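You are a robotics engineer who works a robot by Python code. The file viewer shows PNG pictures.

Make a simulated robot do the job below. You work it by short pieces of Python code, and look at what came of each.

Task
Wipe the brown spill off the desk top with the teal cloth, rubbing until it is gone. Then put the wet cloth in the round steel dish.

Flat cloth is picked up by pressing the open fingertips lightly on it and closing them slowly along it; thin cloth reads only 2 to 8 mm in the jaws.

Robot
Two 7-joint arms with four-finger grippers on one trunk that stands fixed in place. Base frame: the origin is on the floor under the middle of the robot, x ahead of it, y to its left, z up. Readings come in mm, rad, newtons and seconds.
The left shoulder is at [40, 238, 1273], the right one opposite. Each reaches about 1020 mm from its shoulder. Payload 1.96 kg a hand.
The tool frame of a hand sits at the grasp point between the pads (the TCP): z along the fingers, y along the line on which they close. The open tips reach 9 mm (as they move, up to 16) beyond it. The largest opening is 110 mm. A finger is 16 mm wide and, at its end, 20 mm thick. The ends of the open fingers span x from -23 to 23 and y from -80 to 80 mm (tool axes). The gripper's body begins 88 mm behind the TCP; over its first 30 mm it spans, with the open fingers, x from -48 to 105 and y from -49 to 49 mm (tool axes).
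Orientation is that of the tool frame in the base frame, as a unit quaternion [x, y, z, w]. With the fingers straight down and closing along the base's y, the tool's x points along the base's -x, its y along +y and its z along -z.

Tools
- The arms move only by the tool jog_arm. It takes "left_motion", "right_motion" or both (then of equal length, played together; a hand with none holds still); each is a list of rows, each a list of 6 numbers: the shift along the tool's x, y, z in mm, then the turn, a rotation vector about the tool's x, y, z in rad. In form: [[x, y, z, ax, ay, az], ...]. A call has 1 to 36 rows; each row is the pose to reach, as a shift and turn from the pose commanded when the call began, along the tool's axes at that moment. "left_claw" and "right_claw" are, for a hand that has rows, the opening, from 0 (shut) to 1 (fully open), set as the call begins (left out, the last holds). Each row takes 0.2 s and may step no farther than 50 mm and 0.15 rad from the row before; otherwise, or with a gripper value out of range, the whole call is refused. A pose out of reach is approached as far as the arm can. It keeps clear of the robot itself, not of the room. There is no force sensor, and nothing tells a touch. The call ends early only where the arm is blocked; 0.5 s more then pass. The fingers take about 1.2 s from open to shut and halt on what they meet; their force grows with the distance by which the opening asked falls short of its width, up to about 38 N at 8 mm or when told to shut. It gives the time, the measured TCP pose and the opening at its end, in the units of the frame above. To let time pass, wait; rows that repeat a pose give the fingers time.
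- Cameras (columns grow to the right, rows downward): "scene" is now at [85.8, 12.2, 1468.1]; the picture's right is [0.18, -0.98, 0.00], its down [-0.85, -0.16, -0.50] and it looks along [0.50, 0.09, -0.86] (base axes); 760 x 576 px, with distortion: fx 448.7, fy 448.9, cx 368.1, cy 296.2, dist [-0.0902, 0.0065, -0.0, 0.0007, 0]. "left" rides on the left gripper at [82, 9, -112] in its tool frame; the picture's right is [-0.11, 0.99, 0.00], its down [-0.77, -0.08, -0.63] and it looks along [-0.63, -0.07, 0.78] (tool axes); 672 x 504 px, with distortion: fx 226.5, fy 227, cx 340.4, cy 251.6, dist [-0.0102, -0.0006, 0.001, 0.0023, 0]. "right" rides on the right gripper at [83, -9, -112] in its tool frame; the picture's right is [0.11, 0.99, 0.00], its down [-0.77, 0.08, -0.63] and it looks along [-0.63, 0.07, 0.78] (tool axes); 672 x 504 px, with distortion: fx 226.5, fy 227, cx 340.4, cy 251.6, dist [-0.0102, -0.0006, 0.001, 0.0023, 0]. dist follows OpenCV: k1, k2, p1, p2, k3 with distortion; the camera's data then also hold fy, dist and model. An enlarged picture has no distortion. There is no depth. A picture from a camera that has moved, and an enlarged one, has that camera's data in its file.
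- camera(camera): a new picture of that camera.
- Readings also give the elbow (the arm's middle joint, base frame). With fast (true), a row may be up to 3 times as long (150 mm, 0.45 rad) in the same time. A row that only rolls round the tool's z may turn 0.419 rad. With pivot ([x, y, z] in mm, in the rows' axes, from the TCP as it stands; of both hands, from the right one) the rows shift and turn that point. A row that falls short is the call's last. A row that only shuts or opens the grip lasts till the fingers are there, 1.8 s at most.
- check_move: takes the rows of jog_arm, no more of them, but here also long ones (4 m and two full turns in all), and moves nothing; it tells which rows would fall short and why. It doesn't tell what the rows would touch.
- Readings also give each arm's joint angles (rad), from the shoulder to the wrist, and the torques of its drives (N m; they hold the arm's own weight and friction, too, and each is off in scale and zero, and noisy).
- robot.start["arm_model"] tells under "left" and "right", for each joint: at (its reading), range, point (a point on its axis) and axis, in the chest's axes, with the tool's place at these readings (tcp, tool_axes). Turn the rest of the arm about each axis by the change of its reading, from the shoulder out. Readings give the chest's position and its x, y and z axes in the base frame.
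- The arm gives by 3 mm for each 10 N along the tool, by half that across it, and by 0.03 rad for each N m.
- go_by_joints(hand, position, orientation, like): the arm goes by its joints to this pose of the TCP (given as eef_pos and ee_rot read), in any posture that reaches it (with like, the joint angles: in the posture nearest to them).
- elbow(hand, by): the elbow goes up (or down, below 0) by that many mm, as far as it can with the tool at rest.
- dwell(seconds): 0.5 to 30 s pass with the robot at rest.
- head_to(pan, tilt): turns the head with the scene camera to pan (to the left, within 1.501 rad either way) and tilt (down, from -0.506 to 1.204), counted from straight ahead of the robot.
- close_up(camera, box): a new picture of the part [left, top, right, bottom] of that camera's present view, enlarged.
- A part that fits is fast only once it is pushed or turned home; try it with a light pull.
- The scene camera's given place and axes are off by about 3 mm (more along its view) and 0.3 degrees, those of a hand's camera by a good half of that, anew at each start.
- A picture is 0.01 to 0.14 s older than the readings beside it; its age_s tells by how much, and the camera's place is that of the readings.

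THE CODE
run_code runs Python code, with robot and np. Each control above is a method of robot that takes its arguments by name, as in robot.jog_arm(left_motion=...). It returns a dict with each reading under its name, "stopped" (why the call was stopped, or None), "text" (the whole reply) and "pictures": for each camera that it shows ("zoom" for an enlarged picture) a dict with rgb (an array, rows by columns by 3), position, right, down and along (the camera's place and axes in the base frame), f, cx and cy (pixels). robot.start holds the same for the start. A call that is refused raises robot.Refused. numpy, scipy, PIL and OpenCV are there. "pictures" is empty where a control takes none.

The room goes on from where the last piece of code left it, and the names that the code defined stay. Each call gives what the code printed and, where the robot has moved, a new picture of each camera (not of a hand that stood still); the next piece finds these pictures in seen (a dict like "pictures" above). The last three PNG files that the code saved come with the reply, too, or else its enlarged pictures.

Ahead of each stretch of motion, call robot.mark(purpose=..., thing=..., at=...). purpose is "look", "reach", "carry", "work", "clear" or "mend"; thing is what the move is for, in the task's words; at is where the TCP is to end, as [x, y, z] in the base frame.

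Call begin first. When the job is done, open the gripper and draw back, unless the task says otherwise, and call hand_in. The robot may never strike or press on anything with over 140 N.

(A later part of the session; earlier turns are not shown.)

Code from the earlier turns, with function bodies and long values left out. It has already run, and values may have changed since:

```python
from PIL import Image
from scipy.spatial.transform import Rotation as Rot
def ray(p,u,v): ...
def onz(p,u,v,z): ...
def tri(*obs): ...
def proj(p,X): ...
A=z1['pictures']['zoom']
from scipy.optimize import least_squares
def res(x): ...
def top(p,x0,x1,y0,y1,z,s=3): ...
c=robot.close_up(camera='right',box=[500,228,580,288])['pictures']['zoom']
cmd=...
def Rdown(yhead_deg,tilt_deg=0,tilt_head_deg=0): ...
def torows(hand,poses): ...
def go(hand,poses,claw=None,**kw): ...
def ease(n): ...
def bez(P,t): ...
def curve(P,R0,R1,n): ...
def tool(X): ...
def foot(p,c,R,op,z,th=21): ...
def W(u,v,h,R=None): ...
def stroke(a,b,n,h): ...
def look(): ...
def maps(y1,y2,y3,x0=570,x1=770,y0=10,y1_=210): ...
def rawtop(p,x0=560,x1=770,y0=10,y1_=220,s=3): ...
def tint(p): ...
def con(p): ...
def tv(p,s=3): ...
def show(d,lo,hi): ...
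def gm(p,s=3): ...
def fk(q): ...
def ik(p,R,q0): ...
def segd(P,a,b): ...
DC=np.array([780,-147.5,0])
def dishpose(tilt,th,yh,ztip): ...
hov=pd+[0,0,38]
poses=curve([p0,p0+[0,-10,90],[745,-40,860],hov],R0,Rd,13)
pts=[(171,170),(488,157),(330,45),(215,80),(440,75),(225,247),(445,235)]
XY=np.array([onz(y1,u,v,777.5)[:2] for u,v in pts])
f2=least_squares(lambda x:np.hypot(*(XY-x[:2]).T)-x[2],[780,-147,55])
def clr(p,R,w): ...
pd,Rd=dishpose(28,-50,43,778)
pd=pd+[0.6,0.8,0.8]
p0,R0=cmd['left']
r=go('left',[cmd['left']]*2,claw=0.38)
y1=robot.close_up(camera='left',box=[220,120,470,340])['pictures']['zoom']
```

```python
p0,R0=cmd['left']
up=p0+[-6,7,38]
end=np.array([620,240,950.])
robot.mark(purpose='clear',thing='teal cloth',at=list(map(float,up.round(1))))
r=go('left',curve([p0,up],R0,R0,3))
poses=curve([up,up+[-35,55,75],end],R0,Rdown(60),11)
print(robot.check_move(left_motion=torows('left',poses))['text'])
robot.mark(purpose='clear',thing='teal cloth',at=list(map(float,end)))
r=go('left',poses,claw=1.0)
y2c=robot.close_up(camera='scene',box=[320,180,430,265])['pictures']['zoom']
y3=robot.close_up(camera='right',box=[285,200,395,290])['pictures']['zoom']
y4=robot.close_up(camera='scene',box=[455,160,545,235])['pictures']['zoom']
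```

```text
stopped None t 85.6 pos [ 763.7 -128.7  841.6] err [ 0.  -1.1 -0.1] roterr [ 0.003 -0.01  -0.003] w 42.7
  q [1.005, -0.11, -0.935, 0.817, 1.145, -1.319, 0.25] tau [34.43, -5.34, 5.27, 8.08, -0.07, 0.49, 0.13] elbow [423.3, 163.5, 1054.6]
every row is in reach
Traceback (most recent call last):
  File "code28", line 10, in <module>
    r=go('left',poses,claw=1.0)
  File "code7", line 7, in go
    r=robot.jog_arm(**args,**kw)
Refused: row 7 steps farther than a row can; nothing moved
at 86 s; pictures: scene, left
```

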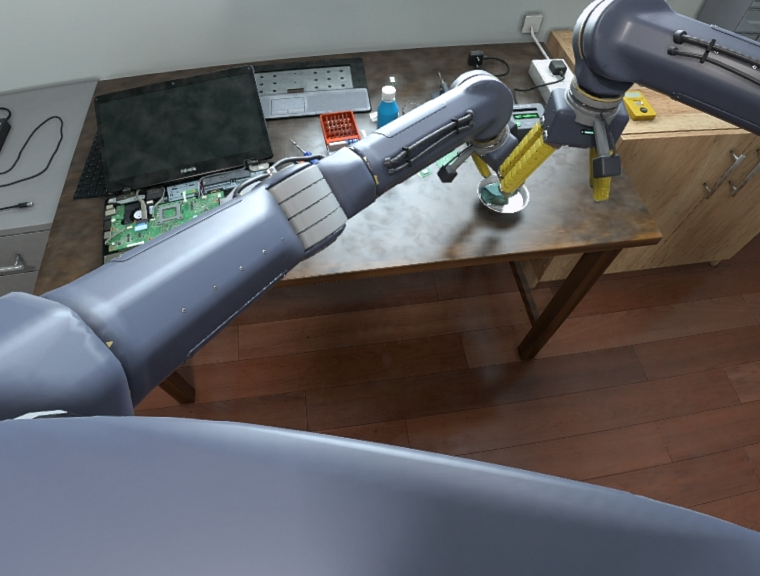

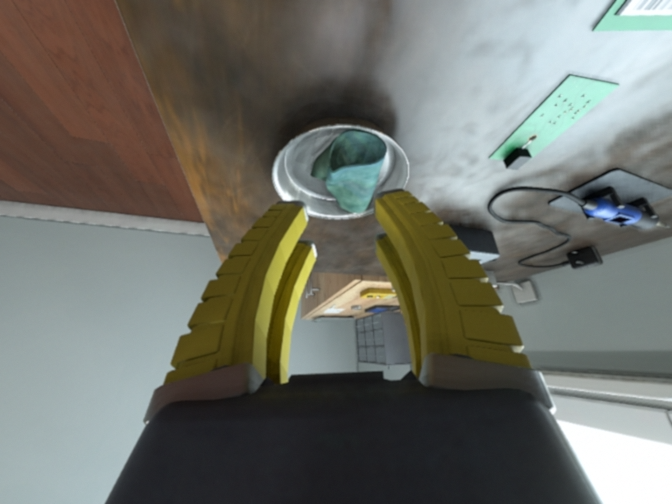

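```python
poses=curve([up,up+[-45,110,80],end],R0,Rdown(60),13)
robot.mark(purpose='clear',thing='teal cloth',at=list(map(float,end)))
r=go('left',poses,claw=1.0)
y2c=robot.close_up(camera='scene',box=[320,180,430,265])['pictures']['zoom']
y3=robot.close_up(camera='right',box=[285,200,395,290])['pictures']['zoom']
y4=robot.close_up(camera='scene',box=[455,160,545,235])['pictures']['zoom']
```

```text
stopped None t 88.6 pos [620.5 239.  950.4] err [ 0.5 -1.   0.4] roterr [-0.002 -0.006 -0.   ] w 110.1
  q [1.073, 0.63, -1.035, 1.651, 1.998, -2.269, 1.161] tau [30.39, 3.89, 10.72, 4.04, 0.02, 0.01, 0.22] elbow [379.6, 473.6, 1108.8]
at 89 s; pictures: scene, left, 097_zoom.png, 098_zoom.png, 099_zoom.png
```

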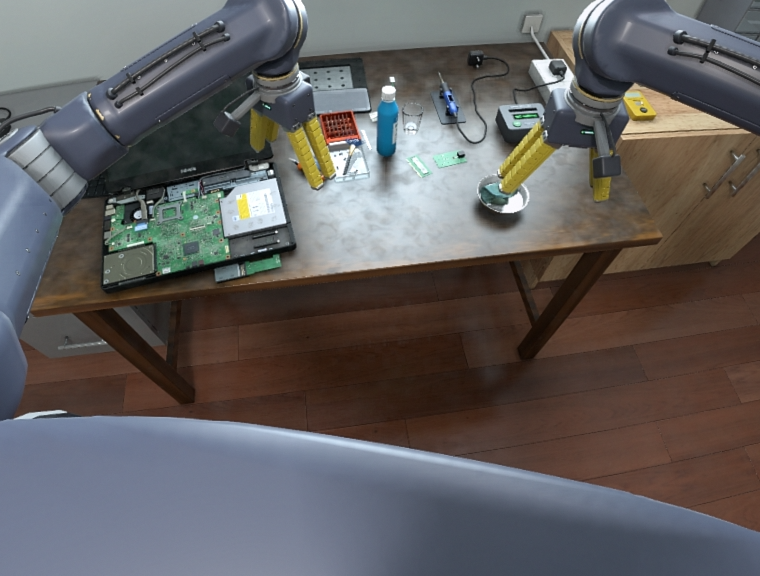

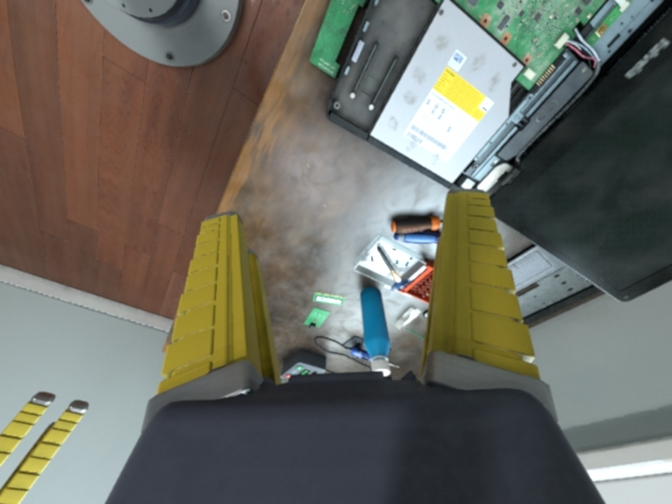

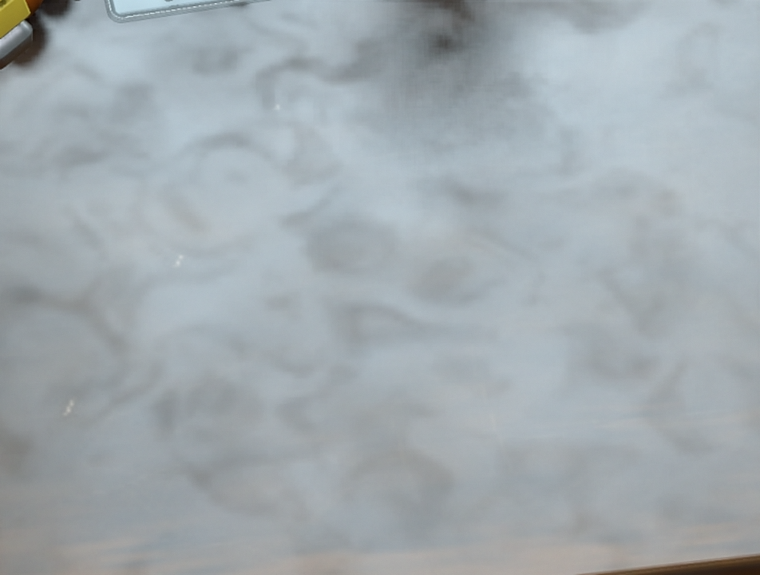

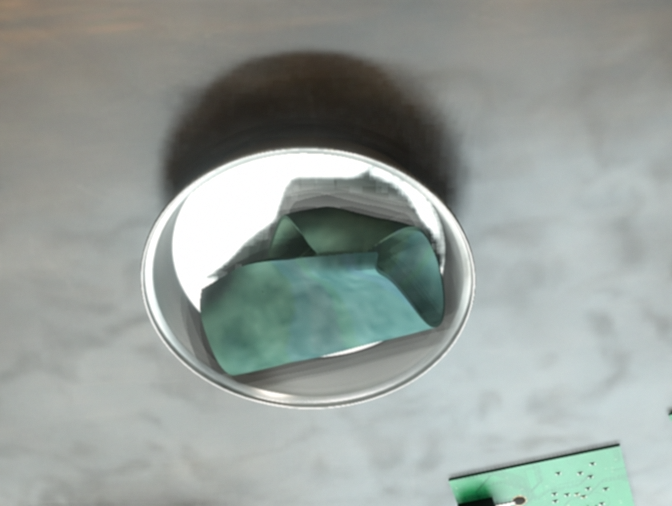

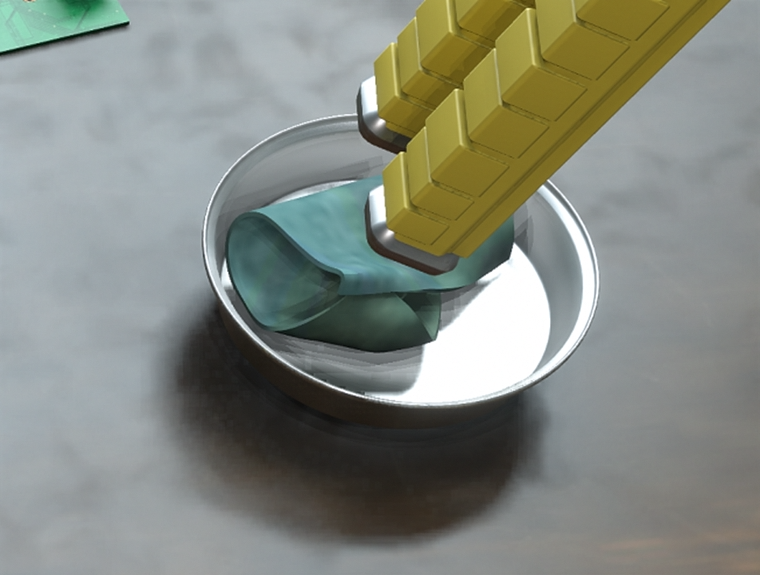

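```python
Image.fromarray(np.concatenate([np.concatenate([show(gm(y2c),0,0.04),show(tv(y2c)-tv(A),-0.03,0.02)],1),np.concatenate([con(A),con(y2c)],1)],0)).save('t1.png')
w=robot.close_up(camera='scene',box=[390,165,510,260])['pictures']['zoom']
Image.fromarray(w['rgb']).save('t2.png')
c2=robot.close_up(camera='right',box=[500,228,580,288])['pictures']['zoom']
Image.fromarray(np.concatenate([c['rgb'],c2['rgb']],1)).save('t3.png')
```

```text
at 89 s; pictures: t1.png, t2.png, t3.png
```

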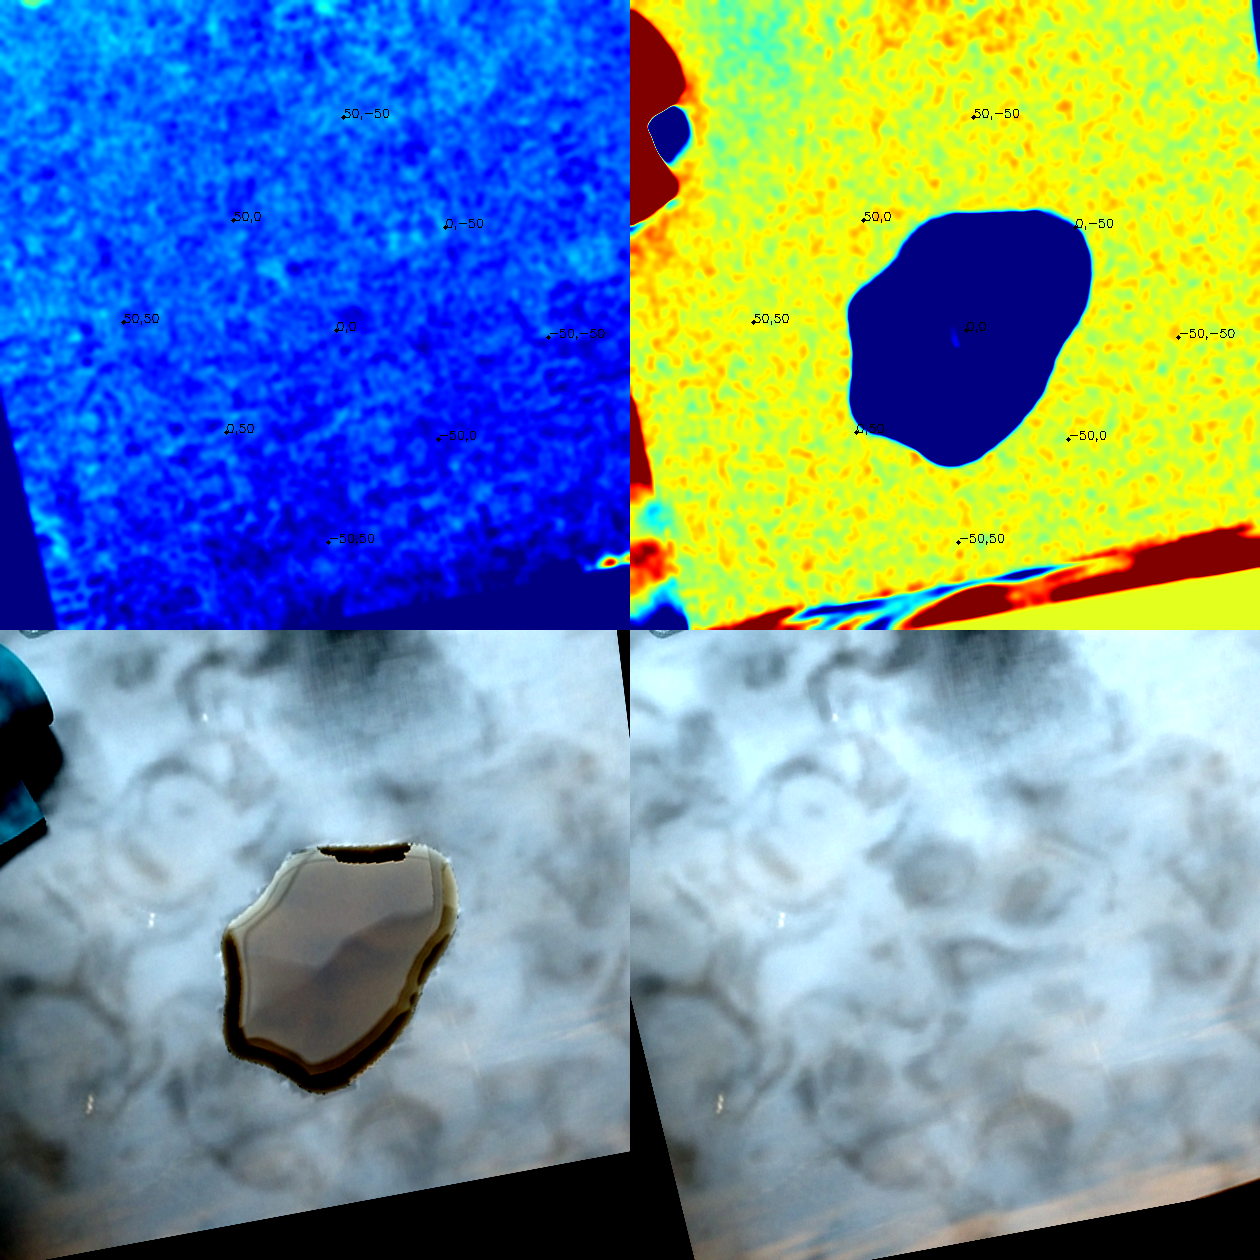

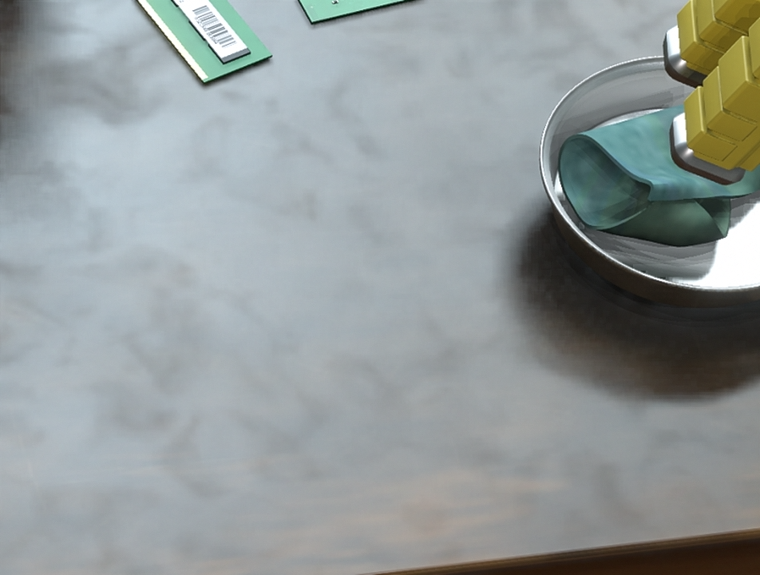

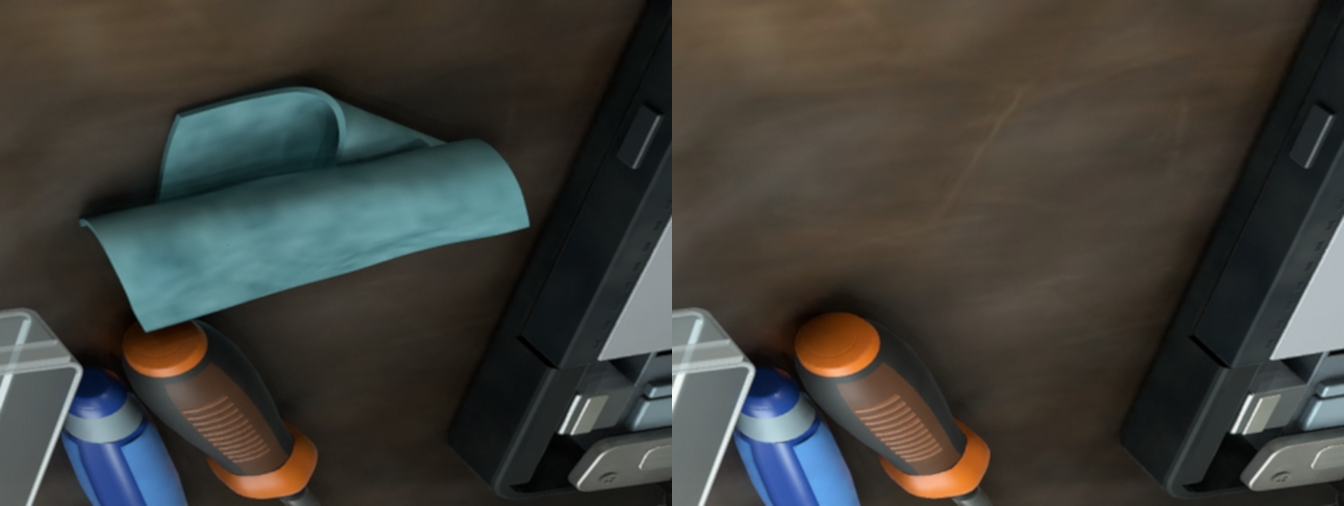

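Request:
hand_in()

```text
Handed in.
```

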